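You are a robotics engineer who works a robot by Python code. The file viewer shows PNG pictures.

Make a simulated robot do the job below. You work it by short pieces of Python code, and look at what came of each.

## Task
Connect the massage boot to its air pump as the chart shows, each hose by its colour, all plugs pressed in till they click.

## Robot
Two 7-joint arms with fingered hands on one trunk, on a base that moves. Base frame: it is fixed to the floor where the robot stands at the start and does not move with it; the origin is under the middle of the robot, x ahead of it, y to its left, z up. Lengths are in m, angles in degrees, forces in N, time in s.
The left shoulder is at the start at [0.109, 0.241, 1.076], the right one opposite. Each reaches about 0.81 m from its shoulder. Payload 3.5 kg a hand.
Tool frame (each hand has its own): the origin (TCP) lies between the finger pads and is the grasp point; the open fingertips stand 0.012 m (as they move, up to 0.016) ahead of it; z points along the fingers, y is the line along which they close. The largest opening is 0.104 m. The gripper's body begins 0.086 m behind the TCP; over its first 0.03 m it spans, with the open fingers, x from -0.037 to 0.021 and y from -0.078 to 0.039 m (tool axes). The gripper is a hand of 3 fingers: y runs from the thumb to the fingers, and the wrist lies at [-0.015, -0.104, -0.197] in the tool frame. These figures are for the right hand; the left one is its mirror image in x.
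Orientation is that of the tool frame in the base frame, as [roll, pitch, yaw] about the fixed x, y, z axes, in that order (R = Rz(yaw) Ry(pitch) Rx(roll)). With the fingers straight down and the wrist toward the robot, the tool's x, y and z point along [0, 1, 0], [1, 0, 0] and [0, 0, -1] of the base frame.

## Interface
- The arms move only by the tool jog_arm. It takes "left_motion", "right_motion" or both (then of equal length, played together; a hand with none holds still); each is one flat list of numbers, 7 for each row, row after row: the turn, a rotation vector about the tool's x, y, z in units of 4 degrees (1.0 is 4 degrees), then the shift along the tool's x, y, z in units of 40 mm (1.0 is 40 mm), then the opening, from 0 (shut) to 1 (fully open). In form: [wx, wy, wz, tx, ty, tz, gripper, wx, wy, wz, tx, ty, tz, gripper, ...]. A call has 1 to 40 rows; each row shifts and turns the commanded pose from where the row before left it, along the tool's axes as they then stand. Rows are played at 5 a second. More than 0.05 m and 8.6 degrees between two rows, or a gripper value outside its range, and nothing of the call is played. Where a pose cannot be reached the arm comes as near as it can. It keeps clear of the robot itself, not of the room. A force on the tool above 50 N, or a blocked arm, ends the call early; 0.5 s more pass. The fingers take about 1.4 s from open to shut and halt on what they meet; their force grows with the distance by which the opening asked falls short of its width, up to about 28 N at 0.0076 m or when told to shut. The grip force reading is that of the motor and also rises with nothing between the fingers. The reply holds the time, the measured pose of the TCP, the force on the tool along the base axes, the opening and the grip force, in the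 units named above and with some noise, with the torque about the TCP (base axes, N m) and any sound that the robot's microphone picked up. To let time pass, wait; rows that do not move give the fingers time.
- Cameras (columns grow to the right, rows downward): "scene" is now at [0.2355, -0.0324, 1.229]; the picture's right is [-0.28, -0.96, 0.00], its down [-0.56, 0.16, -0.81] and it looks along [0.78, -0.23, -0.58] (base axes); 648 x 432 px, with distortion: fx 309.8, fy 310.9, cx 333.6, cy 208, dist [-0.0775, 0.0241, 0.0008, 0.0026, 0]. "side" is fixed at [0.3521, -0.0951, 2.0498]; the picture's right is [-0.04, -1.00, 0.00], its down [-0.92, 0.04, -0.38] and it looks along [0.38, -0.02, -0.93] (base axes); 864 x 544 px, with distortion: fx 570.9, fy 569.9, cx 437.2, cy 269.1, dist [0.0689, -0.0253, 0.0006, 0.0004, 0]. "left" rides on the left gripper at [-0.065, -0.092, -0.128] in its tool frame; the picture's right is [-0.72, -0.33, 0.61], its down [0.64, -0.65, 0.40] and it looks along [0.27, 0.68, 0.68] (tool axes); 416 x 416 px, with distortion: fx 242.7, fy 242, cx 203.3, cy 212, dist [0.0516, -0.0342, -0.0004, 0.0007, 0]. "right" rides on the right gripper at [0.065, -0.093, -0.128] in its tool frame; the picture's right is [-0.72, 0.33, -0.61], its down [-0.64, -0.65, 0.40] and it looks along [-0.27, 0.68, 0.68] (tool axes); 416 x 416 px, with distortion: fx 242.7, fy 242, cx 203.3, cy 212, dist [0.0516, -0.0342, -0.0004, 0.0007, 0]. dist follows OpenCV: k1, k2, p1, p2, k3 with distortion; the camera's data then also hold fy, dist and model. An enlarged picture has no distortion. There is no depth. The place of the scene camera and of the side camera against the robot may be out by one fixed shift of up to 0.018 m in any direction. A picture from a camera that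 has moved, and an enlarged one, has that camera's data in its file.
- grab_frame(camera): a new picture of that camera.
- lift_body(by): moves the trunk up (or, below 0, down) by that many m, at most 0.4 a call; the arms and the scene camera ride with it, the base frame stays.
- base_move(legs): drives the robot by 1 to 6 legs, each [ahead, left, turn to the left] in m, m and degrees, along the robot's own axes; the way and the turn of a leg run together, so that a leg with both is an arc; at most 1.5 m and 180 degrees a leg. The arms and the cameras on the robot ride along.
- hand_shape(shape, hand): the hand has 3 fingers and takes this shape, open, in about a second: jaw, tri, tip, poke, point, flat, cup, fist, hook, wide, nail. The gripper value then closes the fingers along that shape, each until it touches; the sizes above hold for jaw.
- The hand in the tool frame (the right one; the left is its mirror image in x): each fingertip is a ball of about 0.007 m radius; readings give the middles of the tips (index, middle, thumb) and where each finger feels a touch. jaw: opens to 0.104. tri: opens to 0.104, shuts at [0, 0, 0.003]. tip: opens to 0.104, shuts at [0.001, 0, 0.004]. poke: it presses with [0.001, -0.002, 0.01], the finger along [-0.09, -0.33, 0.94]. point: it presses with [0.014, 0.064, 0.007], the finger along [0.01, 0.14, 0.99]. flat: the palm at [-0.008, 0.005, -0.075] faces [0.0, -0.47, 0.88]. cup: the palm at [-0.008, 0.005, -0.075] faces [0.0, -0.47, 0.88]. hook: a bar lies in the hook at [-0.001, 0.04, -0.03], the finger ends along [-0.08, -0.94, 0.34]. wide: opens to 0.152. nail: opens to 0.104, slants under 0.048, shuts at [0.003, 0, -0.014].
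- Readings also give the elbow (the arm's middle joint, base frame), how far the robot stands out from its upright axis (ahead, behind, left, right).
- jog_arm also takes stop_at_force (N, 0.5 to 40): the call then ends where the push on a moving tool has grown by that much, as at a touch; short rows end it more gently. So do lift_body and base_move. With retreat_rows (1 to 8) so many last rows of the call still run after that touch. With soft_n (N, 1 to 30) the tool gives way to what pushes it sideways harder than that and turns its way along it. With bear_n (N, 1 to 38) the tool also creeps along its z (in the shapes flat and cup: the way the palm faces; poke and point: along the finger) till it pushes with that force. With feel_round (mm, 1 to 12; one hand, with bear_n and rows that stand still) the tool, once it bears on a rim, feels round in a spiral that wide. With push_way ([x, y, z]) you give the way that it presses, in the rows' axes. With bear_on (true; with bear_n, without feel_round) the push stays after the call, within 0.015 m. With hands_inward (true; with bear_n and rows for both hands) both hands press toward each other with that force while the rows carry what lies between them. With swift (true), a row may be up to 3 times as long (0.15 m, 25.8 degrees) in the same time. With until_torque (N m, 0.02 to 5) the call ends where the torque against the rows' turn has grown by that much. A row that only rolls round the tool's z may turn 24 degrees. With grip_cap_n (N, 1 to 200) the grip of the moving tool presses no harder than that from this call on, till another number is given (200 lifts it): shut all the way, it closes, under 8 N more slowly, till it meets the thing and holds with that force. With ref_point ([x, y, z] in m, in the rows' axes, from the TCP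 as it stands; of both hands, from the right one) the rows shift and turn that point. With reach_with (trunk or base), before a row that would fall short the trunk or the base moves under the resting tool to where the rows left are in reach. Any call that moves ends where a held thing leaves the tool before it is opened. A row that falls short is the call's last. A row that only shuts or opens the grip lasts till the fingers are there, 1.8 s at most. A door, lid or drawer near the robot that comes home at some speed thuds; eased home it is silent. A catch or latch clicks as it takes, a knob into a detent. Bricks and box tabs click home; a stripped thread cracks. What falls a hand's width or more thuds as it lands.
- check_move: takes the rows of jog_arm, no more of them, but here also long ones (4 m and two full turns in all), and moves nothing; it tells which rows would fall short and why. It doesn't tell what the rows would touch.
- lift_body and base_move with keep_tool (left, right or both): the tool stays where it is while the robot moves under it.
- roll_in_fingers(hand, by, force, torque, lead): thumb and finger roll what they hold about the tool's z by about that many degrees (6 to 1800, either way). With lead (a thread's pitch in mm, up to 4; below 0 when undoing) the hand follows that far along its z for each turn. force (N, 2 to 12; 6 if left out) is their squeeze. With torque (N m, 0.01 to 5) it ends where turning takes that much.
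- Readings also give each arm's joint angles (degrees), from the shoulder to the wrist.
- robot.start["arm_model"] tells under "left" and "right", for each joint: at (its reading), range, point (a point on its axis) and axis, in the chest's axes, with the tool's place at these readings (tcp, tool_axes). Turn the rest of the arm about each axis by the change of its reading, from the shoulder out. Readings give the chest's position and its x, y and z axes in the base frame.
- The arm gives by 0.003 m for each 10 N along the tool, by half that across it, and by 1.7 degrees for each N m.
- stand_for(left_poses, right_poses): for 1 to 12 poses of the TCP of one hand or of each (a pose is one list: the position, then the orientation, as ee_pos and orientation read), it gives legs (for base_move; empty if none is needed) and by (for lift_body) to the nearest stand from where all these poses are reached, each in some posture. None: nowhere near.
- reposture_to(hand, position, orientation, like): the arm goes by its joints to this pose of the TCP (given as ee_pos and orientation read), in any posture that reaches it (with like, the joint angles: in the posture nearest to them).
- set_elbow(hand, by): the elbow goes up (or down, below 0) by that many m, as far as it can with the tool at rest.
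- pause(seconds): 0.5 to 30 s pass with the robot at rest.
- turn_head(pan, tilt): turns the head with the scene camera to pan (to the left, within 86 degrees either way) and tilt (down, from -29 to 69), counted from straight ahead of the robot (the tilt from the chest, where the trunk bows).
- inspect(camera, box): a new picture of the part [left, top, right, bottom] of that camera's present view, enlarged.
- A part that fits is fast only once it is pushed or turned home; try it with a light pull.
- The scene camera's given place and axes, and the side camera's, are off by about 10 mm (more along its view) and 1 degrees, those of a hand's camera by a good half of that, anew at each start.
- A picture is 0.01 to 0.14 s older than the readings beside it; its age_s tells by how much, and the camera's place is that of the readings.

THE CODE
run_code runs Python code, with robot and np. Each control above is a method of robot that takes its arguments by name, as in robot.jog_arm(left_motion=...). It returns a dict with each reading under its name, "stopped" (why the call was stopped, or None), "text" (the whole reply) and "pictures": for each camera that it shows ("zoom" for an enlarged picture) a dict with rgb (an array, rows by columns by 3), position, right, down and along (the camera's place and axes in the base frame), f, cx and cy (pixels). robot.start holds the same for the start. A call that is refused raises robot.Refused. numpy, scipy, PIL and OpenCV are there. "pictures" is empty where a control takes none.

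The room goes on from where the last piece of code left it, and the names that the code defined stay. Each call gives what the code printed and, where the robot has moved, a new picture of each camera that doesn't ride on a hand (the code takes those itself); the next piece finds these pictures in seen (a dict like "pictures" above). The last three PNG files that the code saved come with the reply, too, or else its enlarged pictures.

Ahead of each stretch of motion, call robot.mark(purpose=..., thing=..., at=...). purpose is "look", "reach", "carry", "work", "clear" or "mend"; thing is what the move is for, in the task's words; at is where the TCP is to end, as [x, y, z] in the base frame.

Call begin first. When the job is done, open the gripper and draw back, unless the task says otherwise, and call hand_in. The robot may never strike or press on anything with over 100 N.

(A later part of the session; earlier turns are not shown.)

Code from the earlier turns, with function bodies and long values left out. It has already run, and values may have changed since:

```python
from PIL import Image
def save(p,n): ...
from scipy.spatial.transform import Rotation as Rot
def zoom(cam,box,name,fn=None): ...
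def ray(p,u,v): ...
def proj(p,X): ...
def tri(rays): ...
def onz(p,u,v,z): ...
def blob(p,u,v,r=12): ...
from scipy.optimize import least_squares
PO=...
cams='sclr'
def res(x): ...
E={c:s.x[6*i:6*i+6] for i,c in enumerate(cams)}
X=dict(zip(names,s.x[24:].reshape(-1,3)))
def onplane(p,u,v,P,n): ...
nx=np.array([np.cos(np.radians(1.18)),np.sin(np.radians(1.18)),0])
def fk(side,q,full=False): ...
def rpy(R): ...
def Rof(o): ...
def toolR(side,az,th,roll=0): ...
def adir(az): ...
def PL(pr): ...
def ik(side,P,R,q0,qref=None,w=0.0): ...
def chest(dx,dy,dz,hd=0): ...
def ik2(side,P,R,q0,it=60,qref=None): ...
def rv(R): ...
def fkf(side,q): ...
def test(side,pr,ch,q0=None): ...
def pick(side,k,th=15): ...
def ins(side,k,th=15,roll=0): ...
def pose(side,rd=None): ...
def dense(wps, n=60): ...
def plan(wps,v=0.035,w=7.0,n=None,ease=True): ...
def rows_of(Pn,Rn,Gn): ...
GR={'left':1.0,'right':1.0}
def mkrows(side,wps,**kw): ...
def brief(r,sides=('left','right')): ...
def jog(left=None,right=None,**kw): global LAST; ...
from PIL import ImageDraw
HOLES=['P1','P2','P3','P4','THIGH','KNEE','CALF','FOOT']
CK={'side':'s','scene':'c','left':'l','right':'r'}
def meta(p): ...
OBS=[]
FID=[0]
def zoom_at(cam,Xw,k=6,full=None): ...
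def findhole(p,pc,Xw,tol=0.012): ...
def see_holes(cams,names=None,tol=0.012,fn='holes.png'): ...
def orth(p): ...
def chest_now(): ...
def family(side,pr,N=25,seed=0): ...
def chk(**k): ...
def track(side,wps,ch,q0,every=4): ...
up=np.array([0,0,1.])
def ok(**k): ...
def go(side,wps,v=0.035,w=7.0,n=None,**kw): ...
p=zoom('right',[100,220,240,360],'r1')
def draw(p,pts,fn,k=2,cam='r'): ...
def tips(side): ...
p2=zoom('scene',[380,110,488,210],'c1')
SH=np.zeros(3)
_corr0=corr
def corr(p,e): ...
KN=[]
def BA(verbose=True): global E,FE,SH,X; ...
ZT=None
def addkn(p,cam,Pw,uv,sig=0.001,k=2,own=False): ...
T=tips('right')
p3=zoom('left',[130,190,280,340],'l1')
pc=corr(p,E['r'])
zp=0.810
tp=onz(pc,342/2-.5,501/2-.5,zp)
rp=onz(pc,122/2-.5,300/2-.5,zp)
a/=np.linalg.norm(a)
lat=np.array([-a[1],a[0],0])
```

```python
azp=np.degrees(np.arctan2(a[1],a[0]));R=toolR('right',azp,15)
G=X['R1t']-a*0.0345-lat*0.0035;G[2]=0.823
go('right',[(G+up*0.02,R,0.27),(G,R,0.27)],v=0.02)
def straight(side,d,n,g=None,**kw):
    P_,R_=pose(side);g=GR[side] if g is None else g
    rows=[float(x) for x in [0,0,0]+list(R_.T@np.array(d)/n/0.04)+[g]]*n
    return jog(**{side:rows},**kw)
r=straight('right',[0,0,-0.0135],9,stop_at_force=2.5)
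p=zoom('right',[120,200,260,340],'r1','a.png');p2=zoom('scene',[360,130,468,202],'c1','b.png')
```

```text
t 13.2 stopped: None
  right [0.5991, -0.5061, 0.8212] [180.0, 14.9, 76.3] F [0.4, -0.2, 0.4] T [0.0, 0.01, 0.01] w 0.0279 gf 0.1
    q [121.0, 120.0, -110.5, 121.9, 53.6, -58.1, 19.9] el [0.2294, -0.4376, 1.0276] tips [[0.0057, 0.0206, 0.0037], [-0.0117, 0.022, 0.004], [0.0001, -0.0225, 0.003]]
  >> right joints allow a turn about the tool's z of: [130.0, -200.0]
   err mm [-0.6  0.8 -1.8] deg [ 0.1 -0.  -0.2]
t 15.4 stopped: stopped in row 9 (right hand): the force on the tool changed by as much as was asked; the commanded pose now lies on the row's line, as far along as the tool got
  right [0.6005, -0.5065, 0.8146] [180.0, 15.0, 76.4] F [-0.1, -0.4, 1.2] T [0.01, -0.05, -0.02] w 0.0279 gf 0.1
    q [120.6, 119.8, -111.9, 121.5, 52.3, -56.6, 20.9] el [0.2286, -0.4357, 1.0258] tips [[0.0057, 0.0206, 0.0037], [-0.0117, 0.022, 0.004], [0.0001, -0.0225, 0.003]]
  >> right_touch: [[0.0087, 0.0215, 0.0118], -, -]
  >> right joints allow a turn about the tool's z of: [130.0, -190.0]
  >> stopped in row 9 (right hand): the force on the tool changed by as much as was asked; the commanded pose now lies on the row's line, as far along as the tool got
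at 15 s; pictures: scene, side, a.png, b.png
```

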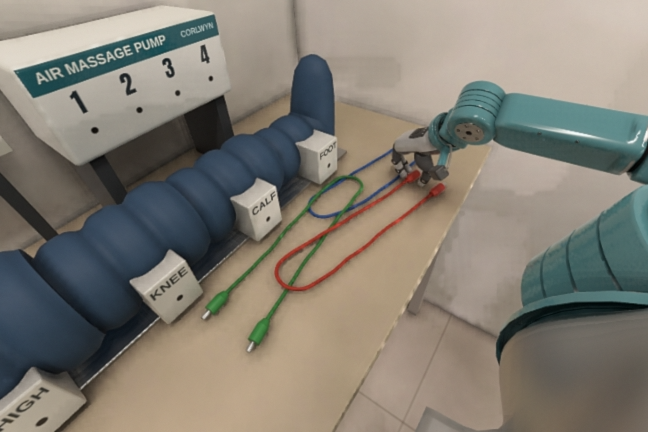

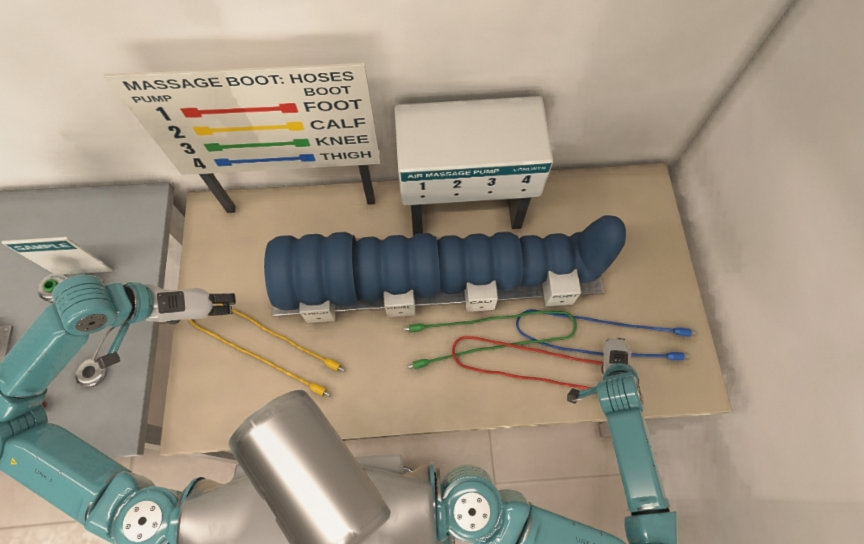

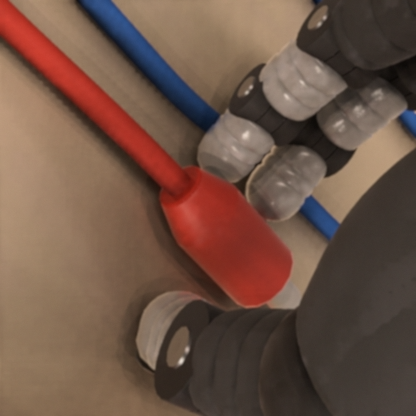

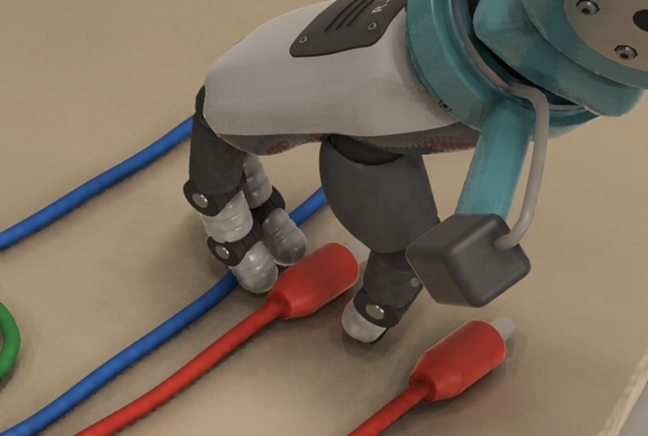

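```python
ZT=0.801
r=straight('right',[0,0,0.0004],1,g=0.0)
r=robot.pause(seconds=0.5);LAST=r;brief(r,['right'])
p=zoom('right',[120,200,260,340],'r1','a.png');p2=zoom('scene',[360,130,468,202],'c1','b.png')
```

```text
t 16.9 stopped: None
  right [0.6007, -0.5066, 0.815] [180.0, 15.0, 76.3] F [1.2, -0.8, 2.3] T [-0.02, 0.0, -0.02] w 0.0104 gf 28.0
    q [120.6, 119.7, -111.9, 121.5, 52.3, -56.7, 20.9] el [0.2274, -0.4323, 1.0286] tips [[0.0066, 0.011, 0.0044], [-0.0111, 0.0099, 0.0035], [0.0004, -0.0141, 0.0021]]
  >> right_touch: [[0.0066, 0.0068, 0.0044], [-0.0104, 0.0053, 0.0037], [0.001, -0.01, 0.0044]]
  >> right joints allow a turn about the tool's z of: [130.0, -190.0]
t 17.5 stopped: None
  right [0.6008, -0.5063, 0.815] [180.0, 15.0, 76.3] F [-0.6, -1.4, 2.8] T [-0.05, 0.02, 0.02] w 0.0101 gf 28.0
    q [120.6, 119.7, -111.9, 121.5, 52.3, -56.7, 21.0] el [0.2274, -0.4323, 1.0286] tips [[0.0061, 0.0112, 0.0035], [-0.0098, 0.0111, 0.0031], [0.0004, -0.0141, 0.0021]]
  >> left_mean force: [0.15, -0.08, -0.21]
  >> right_mean force: [-0.29, 0.06, 2.74]
  >> right_touch: [[0.0048, 0.007, 0.0051], [-0.0106, 0.0065, 0.0042], [0.0002, -0.0091, 0.0043]]
at 17 s; pictures: scene, side, a.png, b.png
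```

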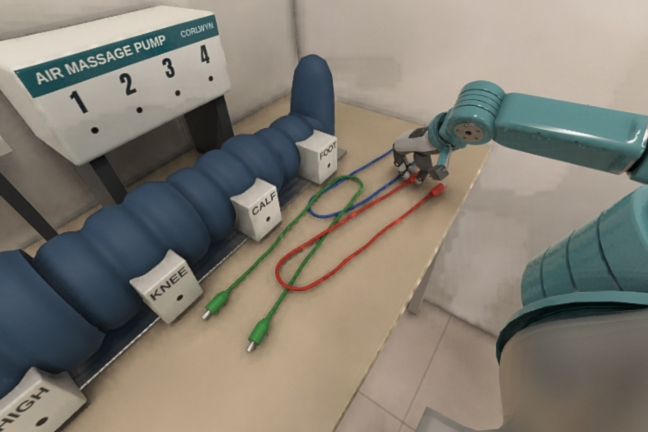

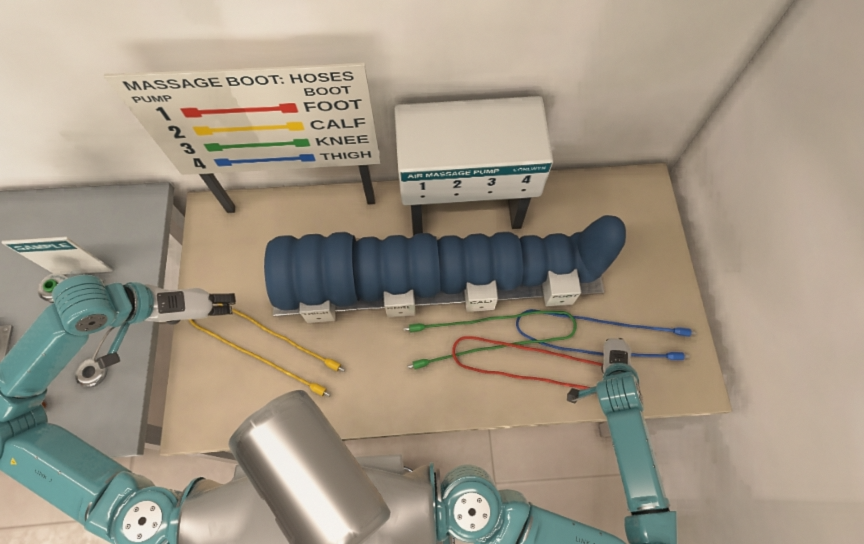

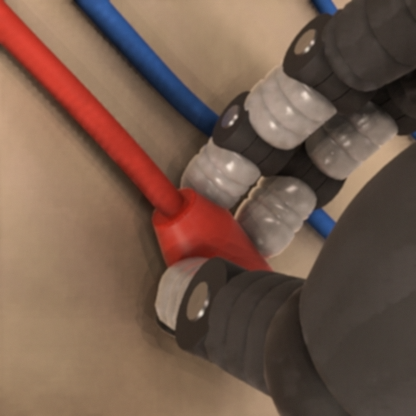

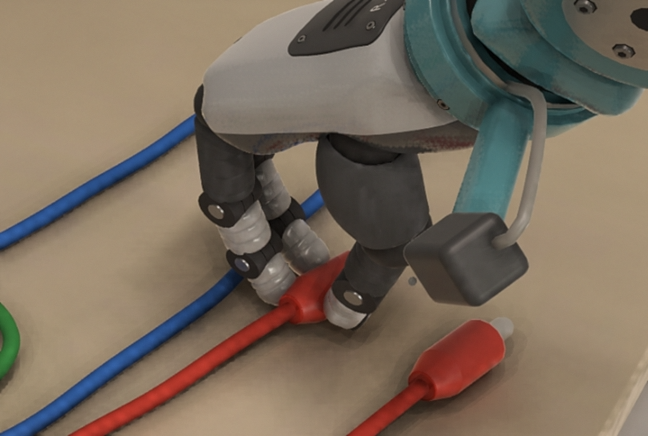

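```python
BA(False)
def axis_update():
    global nx,AX,ny
    d=X['THIGH']-X['FOOT'];AX=np.degrees(np.arctan2(-d[0],d[1]));nx=adir(AX);ny=np.array([-nx[1],nx[0],0]);print('socket axis',AX)
axis_update()
P0,R0=pose('right')
Ri=toolR('right',AX,15)
pre=X['FOOT']-nx*0.050+up*0.005+ny*0.0015
robot.mark(purpose='carry',thing='red hose plug to FOOT socket',at=list(pre+nx*0.029))
go('right',[(P0+up*0.03,R0,0),(np.array([0.635,-0.45,0.865]),toolR('right',-40,15),0),(pre,Ri,0)],v=0.025,w=6.5)
r=robot.pause(seconds=0.5);LAST=r;brief(r,['right'])
def look(Pw,cams_=('right','scene','side'),k=(3.5,6,6)):
    out={}
    for cam,kk,fn in zip(cams_,k,'abc'):
        p=zoom_at(cam,Pw,k=kk);out[cam]=p
        if p is not None: save(p,fn+'.png')
    return out
L=look(X['FOOT']-nx*0.03,('right','scene','left'))
```

```text
cost 28.4 n 392 worst 1.8 SH [ 0.0037 -0.0033  0.0034]
socket axis 1.1639320206620762
t 21.7 stopped: None
  right [0.6917, -0.4041, 0.8481] [179.7, 15.2, -178.6] F [0.2, -0.6, -0.9] T [-0.01, -0.04, -0.02] w 0.0091 gf 28.2
    q [121.2, 88.5, -112.5, 84.0, 130.8, -77.2, -108.0] el [0.3841, -0.4599, 1.0742] tips [[0.0061, 0.0112, 0.0035], [-0.0097, 0.0104, 0.0033], [-0.0005, -0.0132, 0.0018]]
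  >> right_touch: [[0.0054, 0.0083, 0.0036], [-0.0094, 0.0076, 0.0062], [0.0008, -0.009, 0.0041]]
  >> right joints allow a turn about the tool's z of: [80.0, -100.0]
   err mm [-0.9  2.8 -0.6] deg [ 0.3 -0.2  0.3]
t 22.2 stopped: None
  right [0.6918, -0.4044, 0.8481] [179.7, 15.2, -178.7] F [0.0, -0.3, 0.4] T [0.02, -0.02, -0.03] w 0.0091 gf 28.2
    q [121.2, 88.6, -112.4, 84.0, 130.8, -77.2, -107.9] el [0.3841, -0.4599, 1.0742] tips [[0.0061, 0.0112, 0.0035], [-0.0097, 0.0104, 0.0033], [-0.0005, -0.0132, 0.0018]]
  >> left_mean force: [0.34, -0.2, 0.0]
  >> right_mean force: [0.34, -0.13, 0.1]
  >> right_touch: [[0.0048, 0.008, 0.0035], [-0.009, 0.0062, 0.0054], [-0.0003, -0.0089, 0.004]]
at 22 s; pictures: scene, side, a.png, b.png, c.png
```

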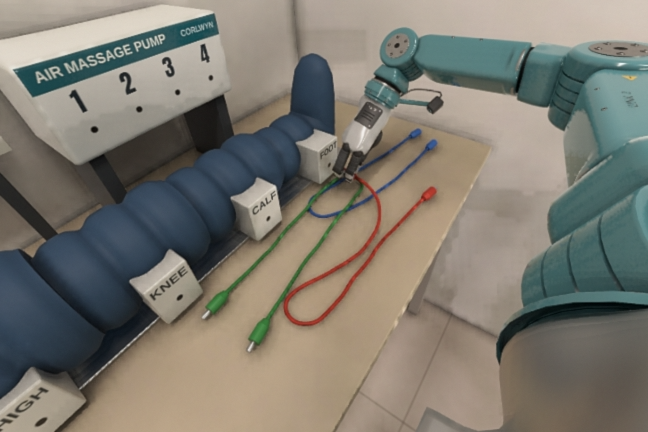

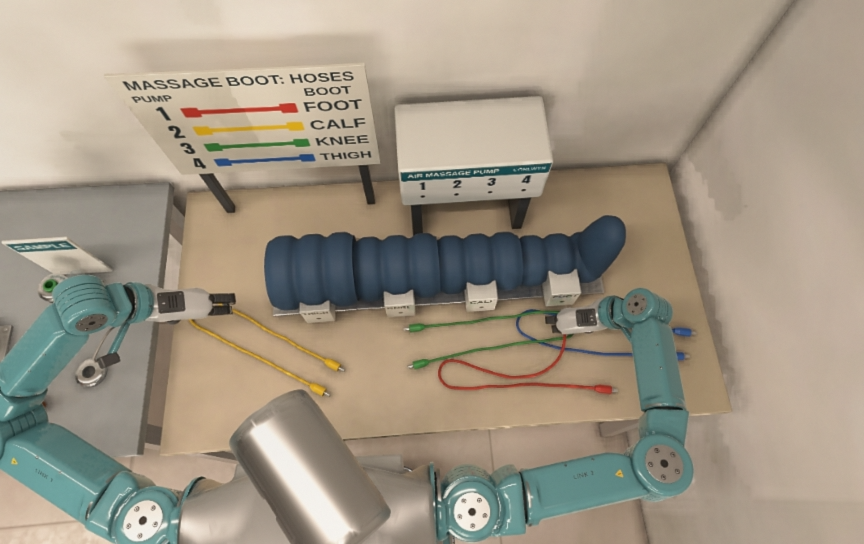

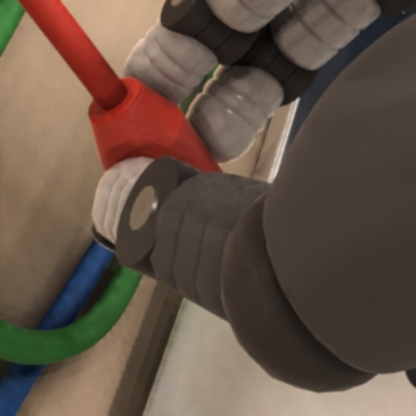

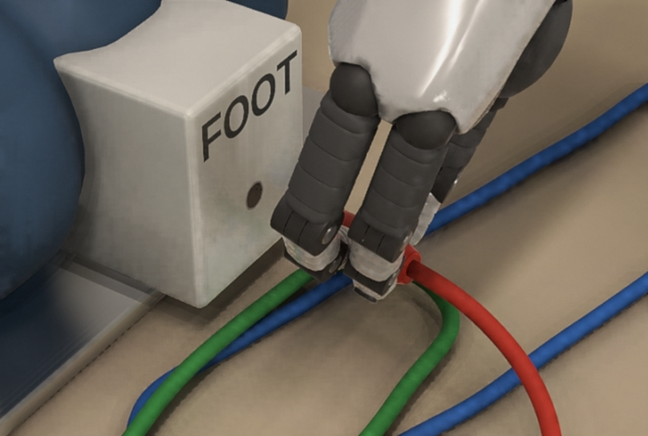

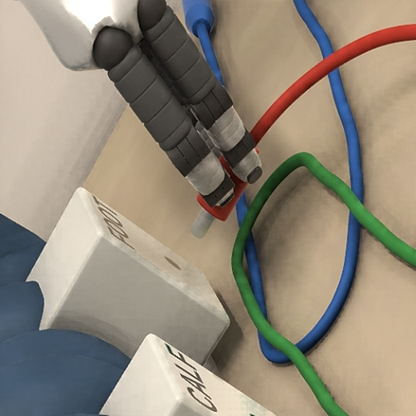

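```python
def nominal_plug(side,s_tcp=0.035,dz=0.005,dy=-0.0015,th=15):
    c,s=np.cos(np.radians(th)),np.sin(np.radians(th));sg=1 if side=='right' else -1
    ax=np.array([-sg*c,0,s]);dn=np.array([sg*s,0,c])
    return ax*s_tcp+dn*dz+np.array([0,dy,0]),ax
def plug_world(side,pl,rd=None):
    P_,R_=pose(side,rd);return P_+R_@pl[0],R_@pl[1]
PROF=[(0,0.003),(0.014,0.0035),(0.014,0.009),(0.038,0.009),(0.049,0.0052)]
def overlay(p,cam,tip,ax,holes=(),k=2,extra=()):
    pc=corr(p,E[CK[cam]]);im=Image.fromarray(p['rgb']).resize((int(p['rgb'].shape[1]*k),int(p['rgb'].shape[0]*k)),Image.BICUBIC);d=ImageDraw.Draw(im)
    def circ(C,a_,r_,col):
        u=np.cross(a_,up);u/=np.linalg.norm(u);v=np.cross(a_,u)
        for t in np.linspace(0,2*np.pi,40):
            q=(proj(pc,C+r_*(np.cos(t)*u+np.sin(t)*v))+.5)*k;d.rectangle([q[0]-.6,q[1]-.6,q[0]+.6,q[1]+.6],fill=col)
    if tip is not None:
        for s_,r_ in PROF: circ(tip-ax*s_,ax,r_,'cyan')
    for h in holes: circ(X[h],nx,0.0045,'magenta')
    return im
def crop(im,p,cam,Pw,half,k,out=420):
    pc=corr(p,E[CK[cam]]);u,v=(proj(pc,Pw)+.5)*k;h=half*pc['f']/((Pw-pc['position'])@pc['along'])*k
    return im.crop((int(u-h),int(v-h),int(u+h),int(v+h))).resize((out,out),Image.BICUBIC)
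def views(side,pl,holes,cams_=None,half=0.045,fn='v.png',show=True):
    tip,ax=plug_world(side,pl);mid=tip-ax*0.015;tiles=[];V={}
    for cam in cams_ or ['right','left','scene','side']:
        p=zoom_at(cam,mid,k=2.6 if cam==side else 6)
        if p is None: continue
        V[cam]=p;k=2 if cam==side else 4
        a_=crop(overlay(p,cam,tip,ax,holes,k=k),p,cam,mid,half,k);b_=crop(overlay(p,cam,None,ax,(),k=k),p,cam,mid,half,k)
        ImageDraw.Draw(a_).text((3,3),cam,fill='yellow');tiles.append((a_,b_))
    M=Image.new('RGB',(420*len(tiles),840))
    for i,(a_,b_) in enumerate(tiles): M.paste(a_,(420*i,0));M.paste(b_,(420*i,420))
    M.save(fn);return V
PLG=nominal_plug('right');print(plug_world('right',PLG),X['FOOT'])
V=views('right',PLG,['FOOT'])
```

```text
(array([ 0.7268, -0.405 ,  0.8432]), array([0.9997, 0.024 , 0.0035])) [ 0.7426 -0.4073  0.8437]
at 22 s; pictures: v.png
```

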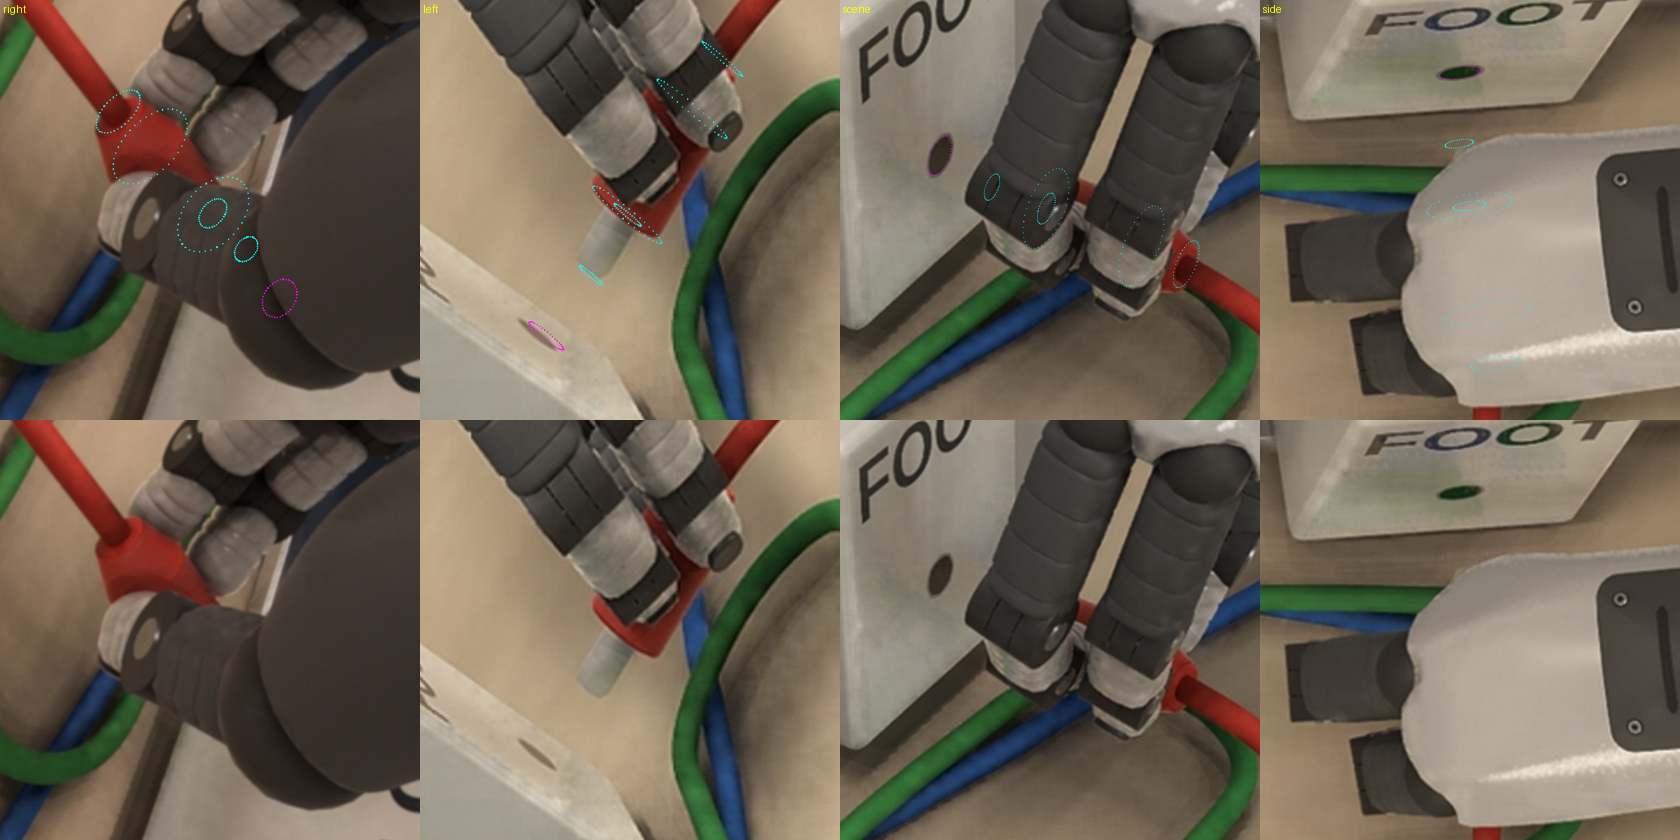

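```python
see_holes(['scene','left'],tol=0.006,fn=None);BA(False)
tip,ax=plug_world('right',PLG)
p=V['left'];k=8
a_=crop(overlay(p,'left',tip,ax,['FOOT'],k=k),p,'left',tip-ax*0.012,0.035,k,800);b_=crop(overlay(p,'left',None,ax,k=k),p,'left',tip-ax*0.012,0.035,k,800)
M=Image.new('RGB',(1600,800));M.paste(a_,(0,0));M.paste(b_,(800,0));M.save('v.png');print(X['FOOT'],tip,p['position'])
```

```text
scene P1 off mm [ 0.3 -0.1] area 1.06
scene P2 off mm [ 0.3 -0.1] area 1.06
scene P3 off mm [ 0.2 -0.1] area 1.07
scene P4 off mm [ 0.3 -0.1] area 1.07
scene THIGH off mm [ 0.3 -0.1] area 1.05
scene KNEE off mm [ 0.3 -0.1] area 1.07
scene CALF off mm [ 0.2 -0.1] area 1.08
scene FOOT off mm [ 0.2 -0.2] area 1.05
left P2 off mm [-1.7 -0.2] area 1.1
left P3 off mm [-1.8 -0.2] area 1.11
left P4 off mm [-1.8 -0.2] area 1.12
left THIGH off mm [-1.5 -0.6] area 1.06
left KNEE off mm [-1.7 -0.5] area 1.12
left CALF off mm [-1.8 -0.3] area 1.05
cost 30.0 n 432 worst 1.8 SH [ 0.004  -0.0036  0.0034]
[ 0.7426 -0.4075  0.8436] [ 0.7268 -0.405   0.8432] [0.5904 0.3774 1.1447]
at 22 s; pictures: v.png
```

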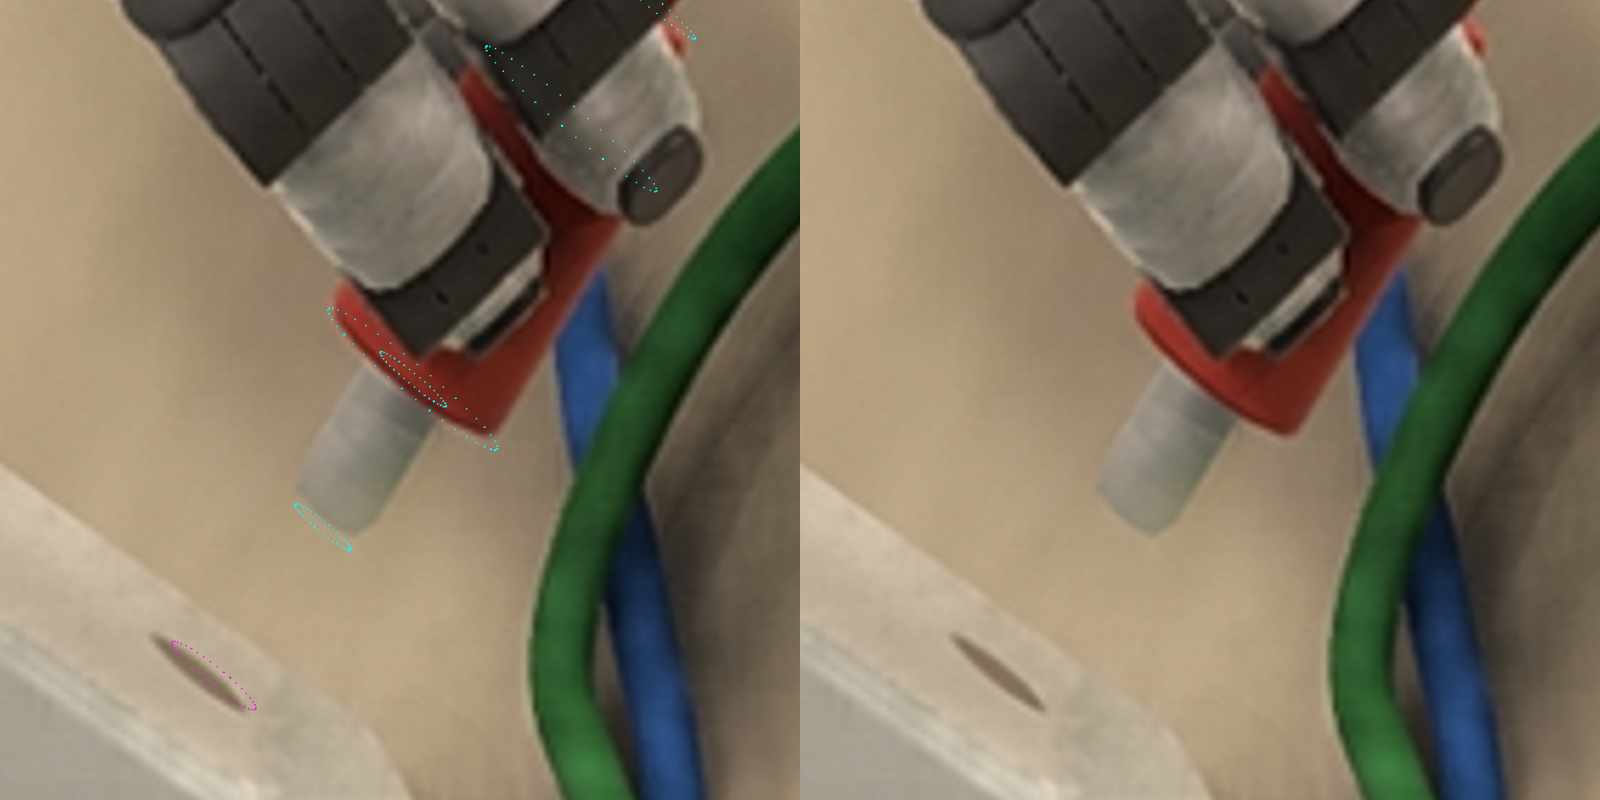

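```python
PLG=nominal_plug('right',s_tcp=0.0343,dz=0.0054)
def rel(side,pl,h):
    tip,ax=plug_world(side,pl);d=tip-X[h]
    print('tip rel hole mm (in,left,up)',(np.array([d@nx,d@ny,d[2]])*1000).round(1),'yaw,pitch',round(np.degrees(ax@ny),1),round(np.degrees(ax[2]),1));return np.array([d@nx,d@ny,d[2]])
d=rel('right',PLG,'FOOT')
robot.mark(purpose='work',thing='press red plug into FOOT socket',at=list(pose('right')[0]+nx*(0.014-d[0])-ny*d[1]-up*d[2]))
straight('right',nx*(-0.004-d[0])-ny*d[1]-up*d[2],3)
d=rel('right',PLG,'FOOT')
V=views('right',PLG,['FOOT'],half=0.035)
```

```text
tip rel hole mm (in,left,up) [-16.4   2.8  -0.8] yaw,pitch 0.2 0.2
t 23.2 stopped: None
  right [0.7041, -0.4074, 0.849] [179.6, 15.2, -178.7] F [-0.7, 0.1, -0.2] T [0.03, 0.02, -0.01] w 0.0091 gf 27.8
    q [120.4, 85.9, -112.3, 80.5, 132.2, -77.4, -109.1] el [0.3962, -0.4583, 1.0744] tips [[0.0061, 0.0112, 0.0035], [-0.0097, 0.0104, 0.0033], [-0.0005, -0.0132, 0.0018]]
  >> right_touch: [[0.0052, 0.0084, 0.0039], [-0.0088, 0.0056, 0.0057], [-0.0004, -0.0093, 0.0044]]
  >> right joints allow a turn about the tool's z of: [80.0, -100.0]
tip rel hole mm (in,left,up) [-4.2 -0.5  0.1] yaw,pitch 0.2 0.2
at 23 s; pictures: scene, side, v.png
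```

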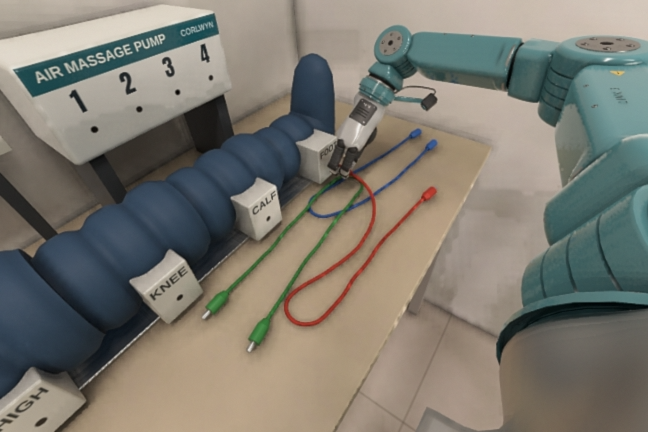

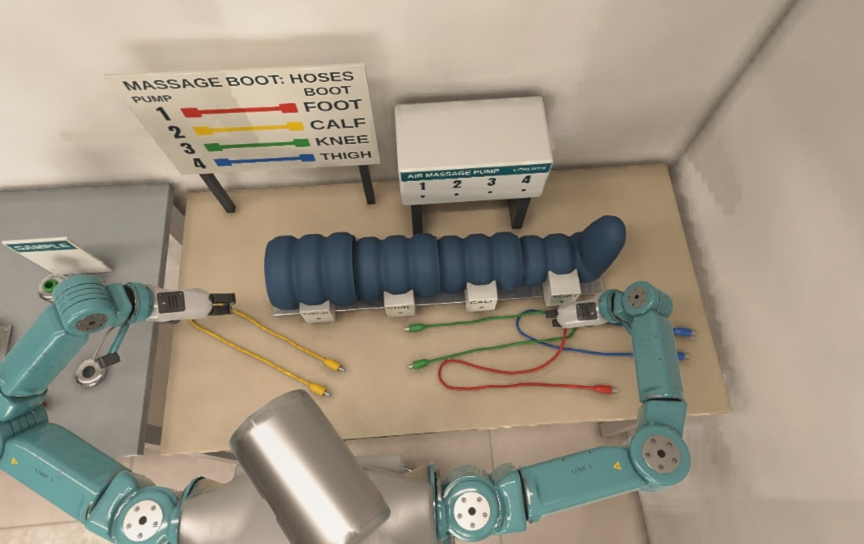

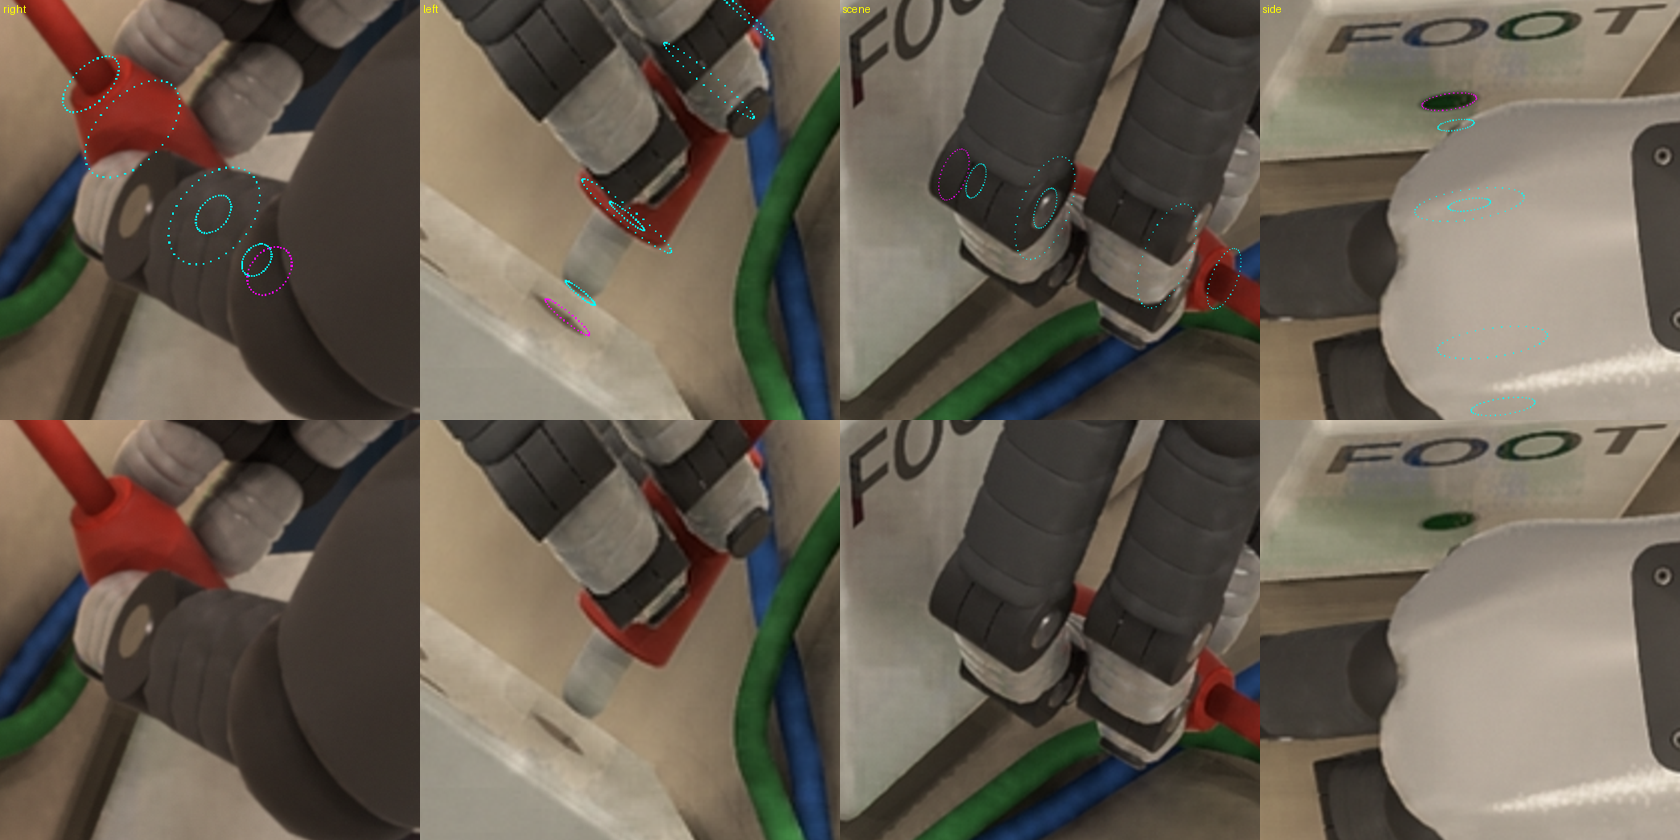

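```python
r=straight('right',nx*0.021+ny*0.0005+up*0.0004,14,stop_at_force=10)
d=rel('right',PLG,'FOOT')
V=views('right',PLG,['FOOT'],half=0.035)
```

```text
t 25.5 stopped: stopped in row 9 (right hand): the force on the tool changed by as much as was asked; the commanded pose now lies on the row's line, as far along as the tool got
  right [0.7108, -0.4072, 0.8493] [180.0, 15.0, -178.3] F [-4.8, 0.4, 1.1] T [-0.02, 0.02, 0.0] w 0.009 gf 28.6
    q [119.6, 84.0, -111.9, 78.7, 132.5, -77.5, -109.2] el [0.4079, -0.4562, 1.0748] tips [[0.0083, 0.012, 0.0041], [-0.0109, 0.0105, 0.0031], [0.0021, -0.013, 0.0025]]
  >> right_touch: [[0.0067, 0.0077, 0.0044], [-0.0088, 0.0058, 0.0076], [0.0019, -0.0091, 0.0032]]
  >> right joints allow a turn about the tool's z of: [70.0, -90.0]
  >> stopped in row 9 (right hand): the force on the tool changed by as much as was asked; the commanded pose now lies on the row's line, as far along as the tool got
tip rel hole mm (in,left,up) [ 2.5 -0.3  0.3] yaw,pitch 0.5 0.0
at 25 s; pictures: scene, side, v.png
```

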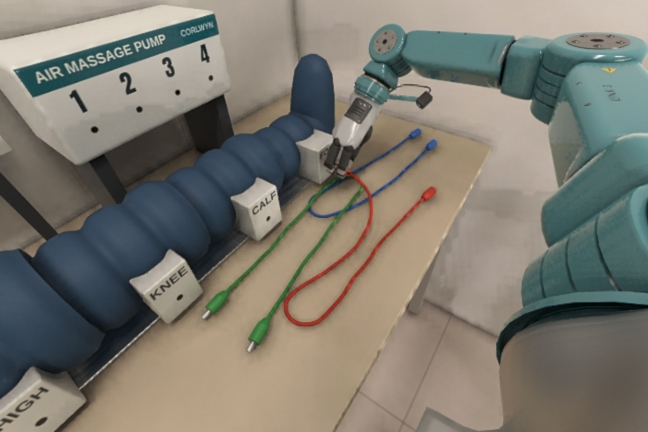

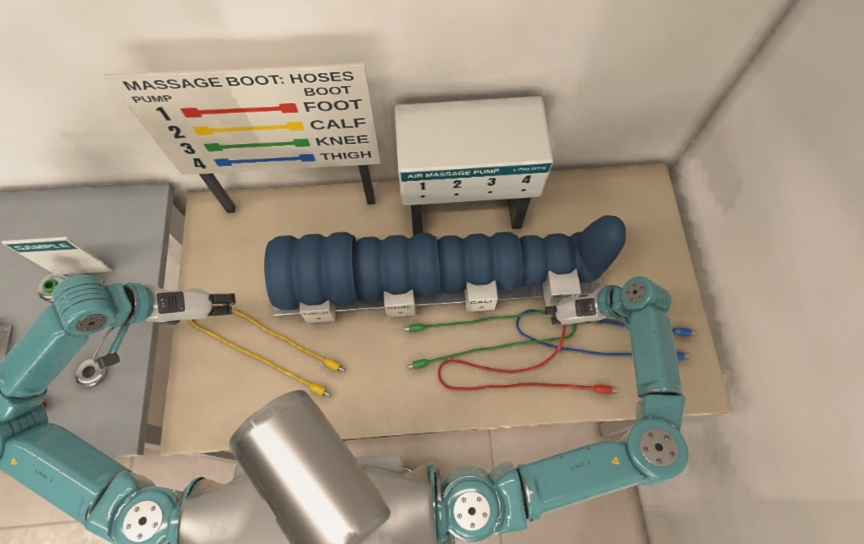

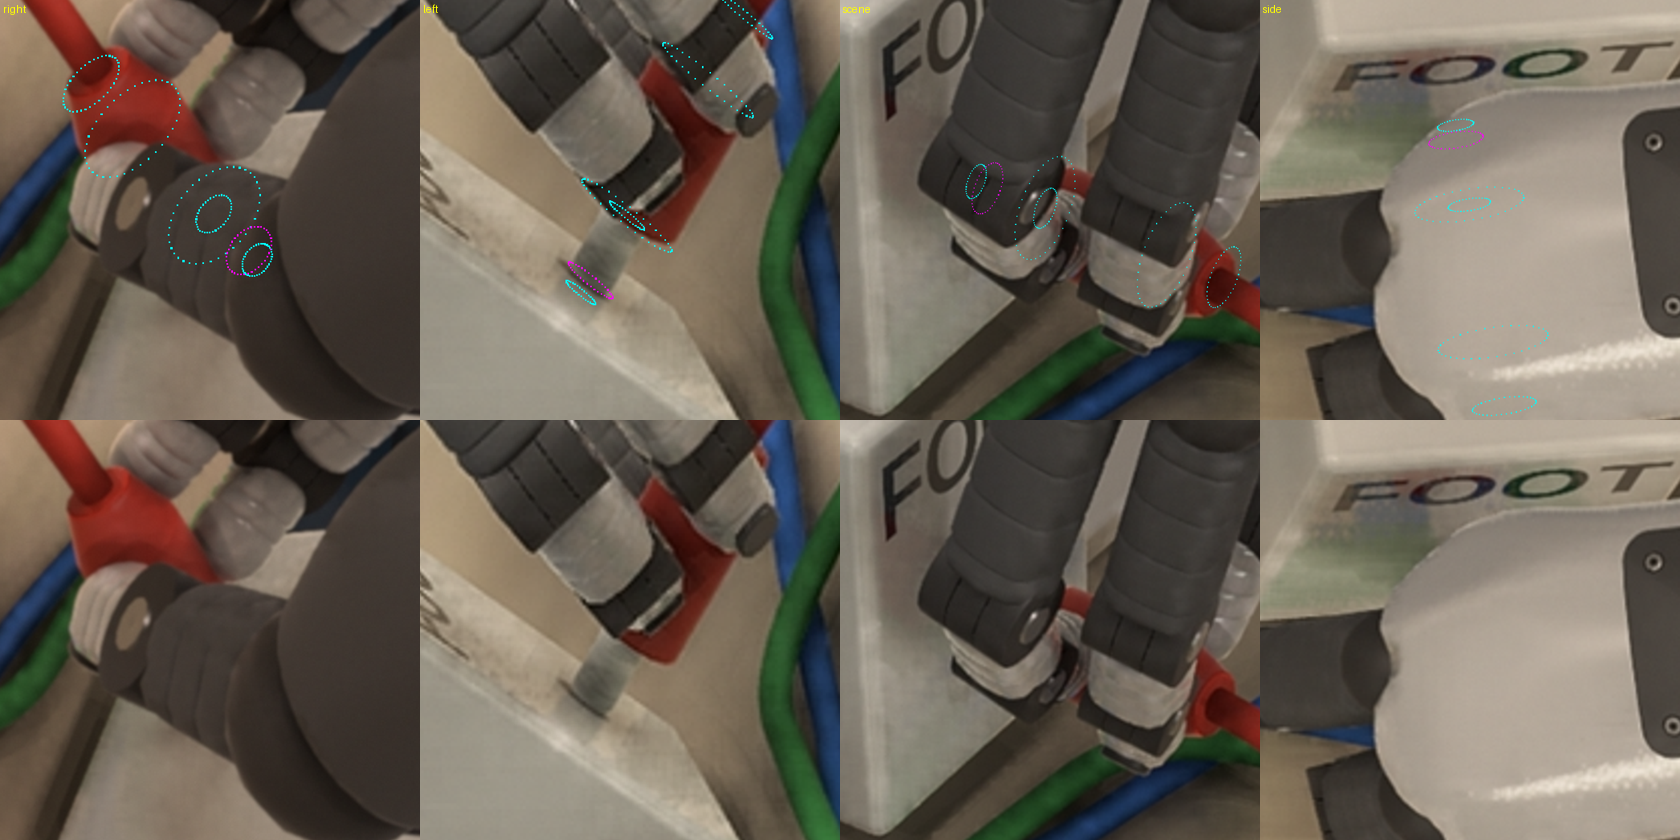

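```python
def big(cam,side,pl,holes,half=0.03,k=8,fn='v.png',back=0.012):
    tip,ax=plug_world(side,pl);p=zoom_at(cam,tip-ax*back,k=6 if cam!=side else 3)
    a_=crop(overlay(p,cam,tip,ax,holes,k=k),p,cam,tip-ax*back,half,k,800);b_=crop(overlay(p,cam,None,ax,k=k),p,cam,tip-ax*back,half,k,800)
    M=Image.new('RGB',(1600,800));M.paste(a_,(0,0));M.paste(b_,(800,0));M.save(fn);return p
big('left','right',PLG,['FOOT'])
```

```text
at 25 s; pictures: v.png
```

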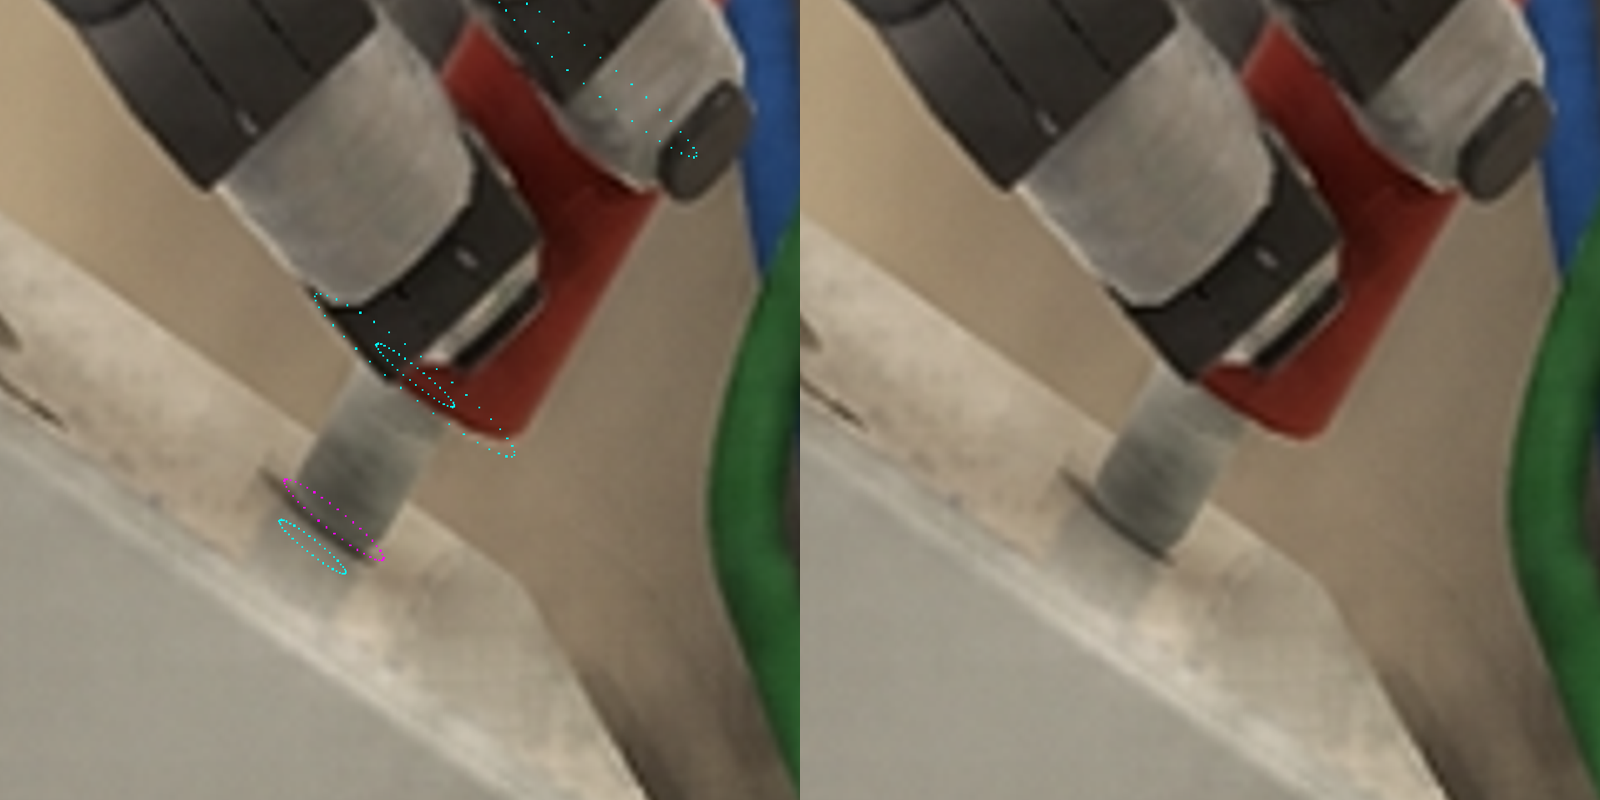

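```python
straight('right',-nx*0.001+up*0.0012,1)
def feel(side,bear=14,fr=3,n=3):
    P_,R_=pose(side)
    return jog(**{side:[0,0,0,0,0,0,0.0]*n},bear_n=bear,feel_round=fr,push_way=[float(x) for x in R_.T@nx])
r=feel('right')
d=rel('right',PLG,'FOOT')
big('left','right',PLG,['FOOT'])
```

```text
t 25.9 stopped: None
  right [0.7111, -0.4076, 0.8511] [-179.9, 15.0, -178.3] F [-3.2, -0.2, -0.6] T [0.01, 0.0, -0.03] w 0.0093 gf 27.8
    q [119.7, 84.1, -111.8, 78.8, 132.4, -77.7, -109.1] el [0.4045, -0.4565, 1.0744] tips [[0.0083, 0.012, 0.0041], [-0.0109, 0.0105, 0.0031], [0.001, -0.0132, 0.0024]]
  >> right_touch: [[0.0072, 0.008, 0.004], [-0.0092, 0.0065, 0.0072], [0.001, -0.0093, 0.0043]]
  >> right joints allow a turn about the tool's z of: [70.0, -90.0]
t 31.7 stopped: stopped in row 3 (right hand): it sank and bears again, or is held from two sides; the commanded pose is now the measured one
  right [0.7154, -0.4052, 0.85] [179.9, 14.7, -177.7] F [-6.6, -0.2, 1.5] T [-0.03, -0.05, 0.02] w 0.0092 gf 27.9
    q [117.9, 82.7, -110.5, 77.2, 133.1, -78.2, -110.0] el [0.4139, -0.4521, 1.0781] tips [[0.0048, 0.0121, 0.0042], [-0.0109, 0.0105, 0.0031], [-0.0001, -0.0129, 0.0017]]
  >> left_mean force: [-0.02, -0.03, -0.05]
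  >> right_mean force: [-4.79, 0.31, 0.51]
  >> right_touch: [[0.004, 0.0078, 0.005], [-0.01, 0.006, 0.0068], [0.0002, -0.0096, 0.004]]
  >> right joints allow a turn about the tool's z of: [70.0, -90.0]
  >> the right tool went since the first touch: [0.0048, 0.0019, -0.0004]
  >> stopped in row 3 (right hand): it sank and bears again, or is held from two sides; the commanded pose is now the measured one
tip rel hole mm (in,left,up) [7.1 2.  0.8] yaw,pitch 1.2 -0.3
at 32 s; pictures: scene, side, v.png
```

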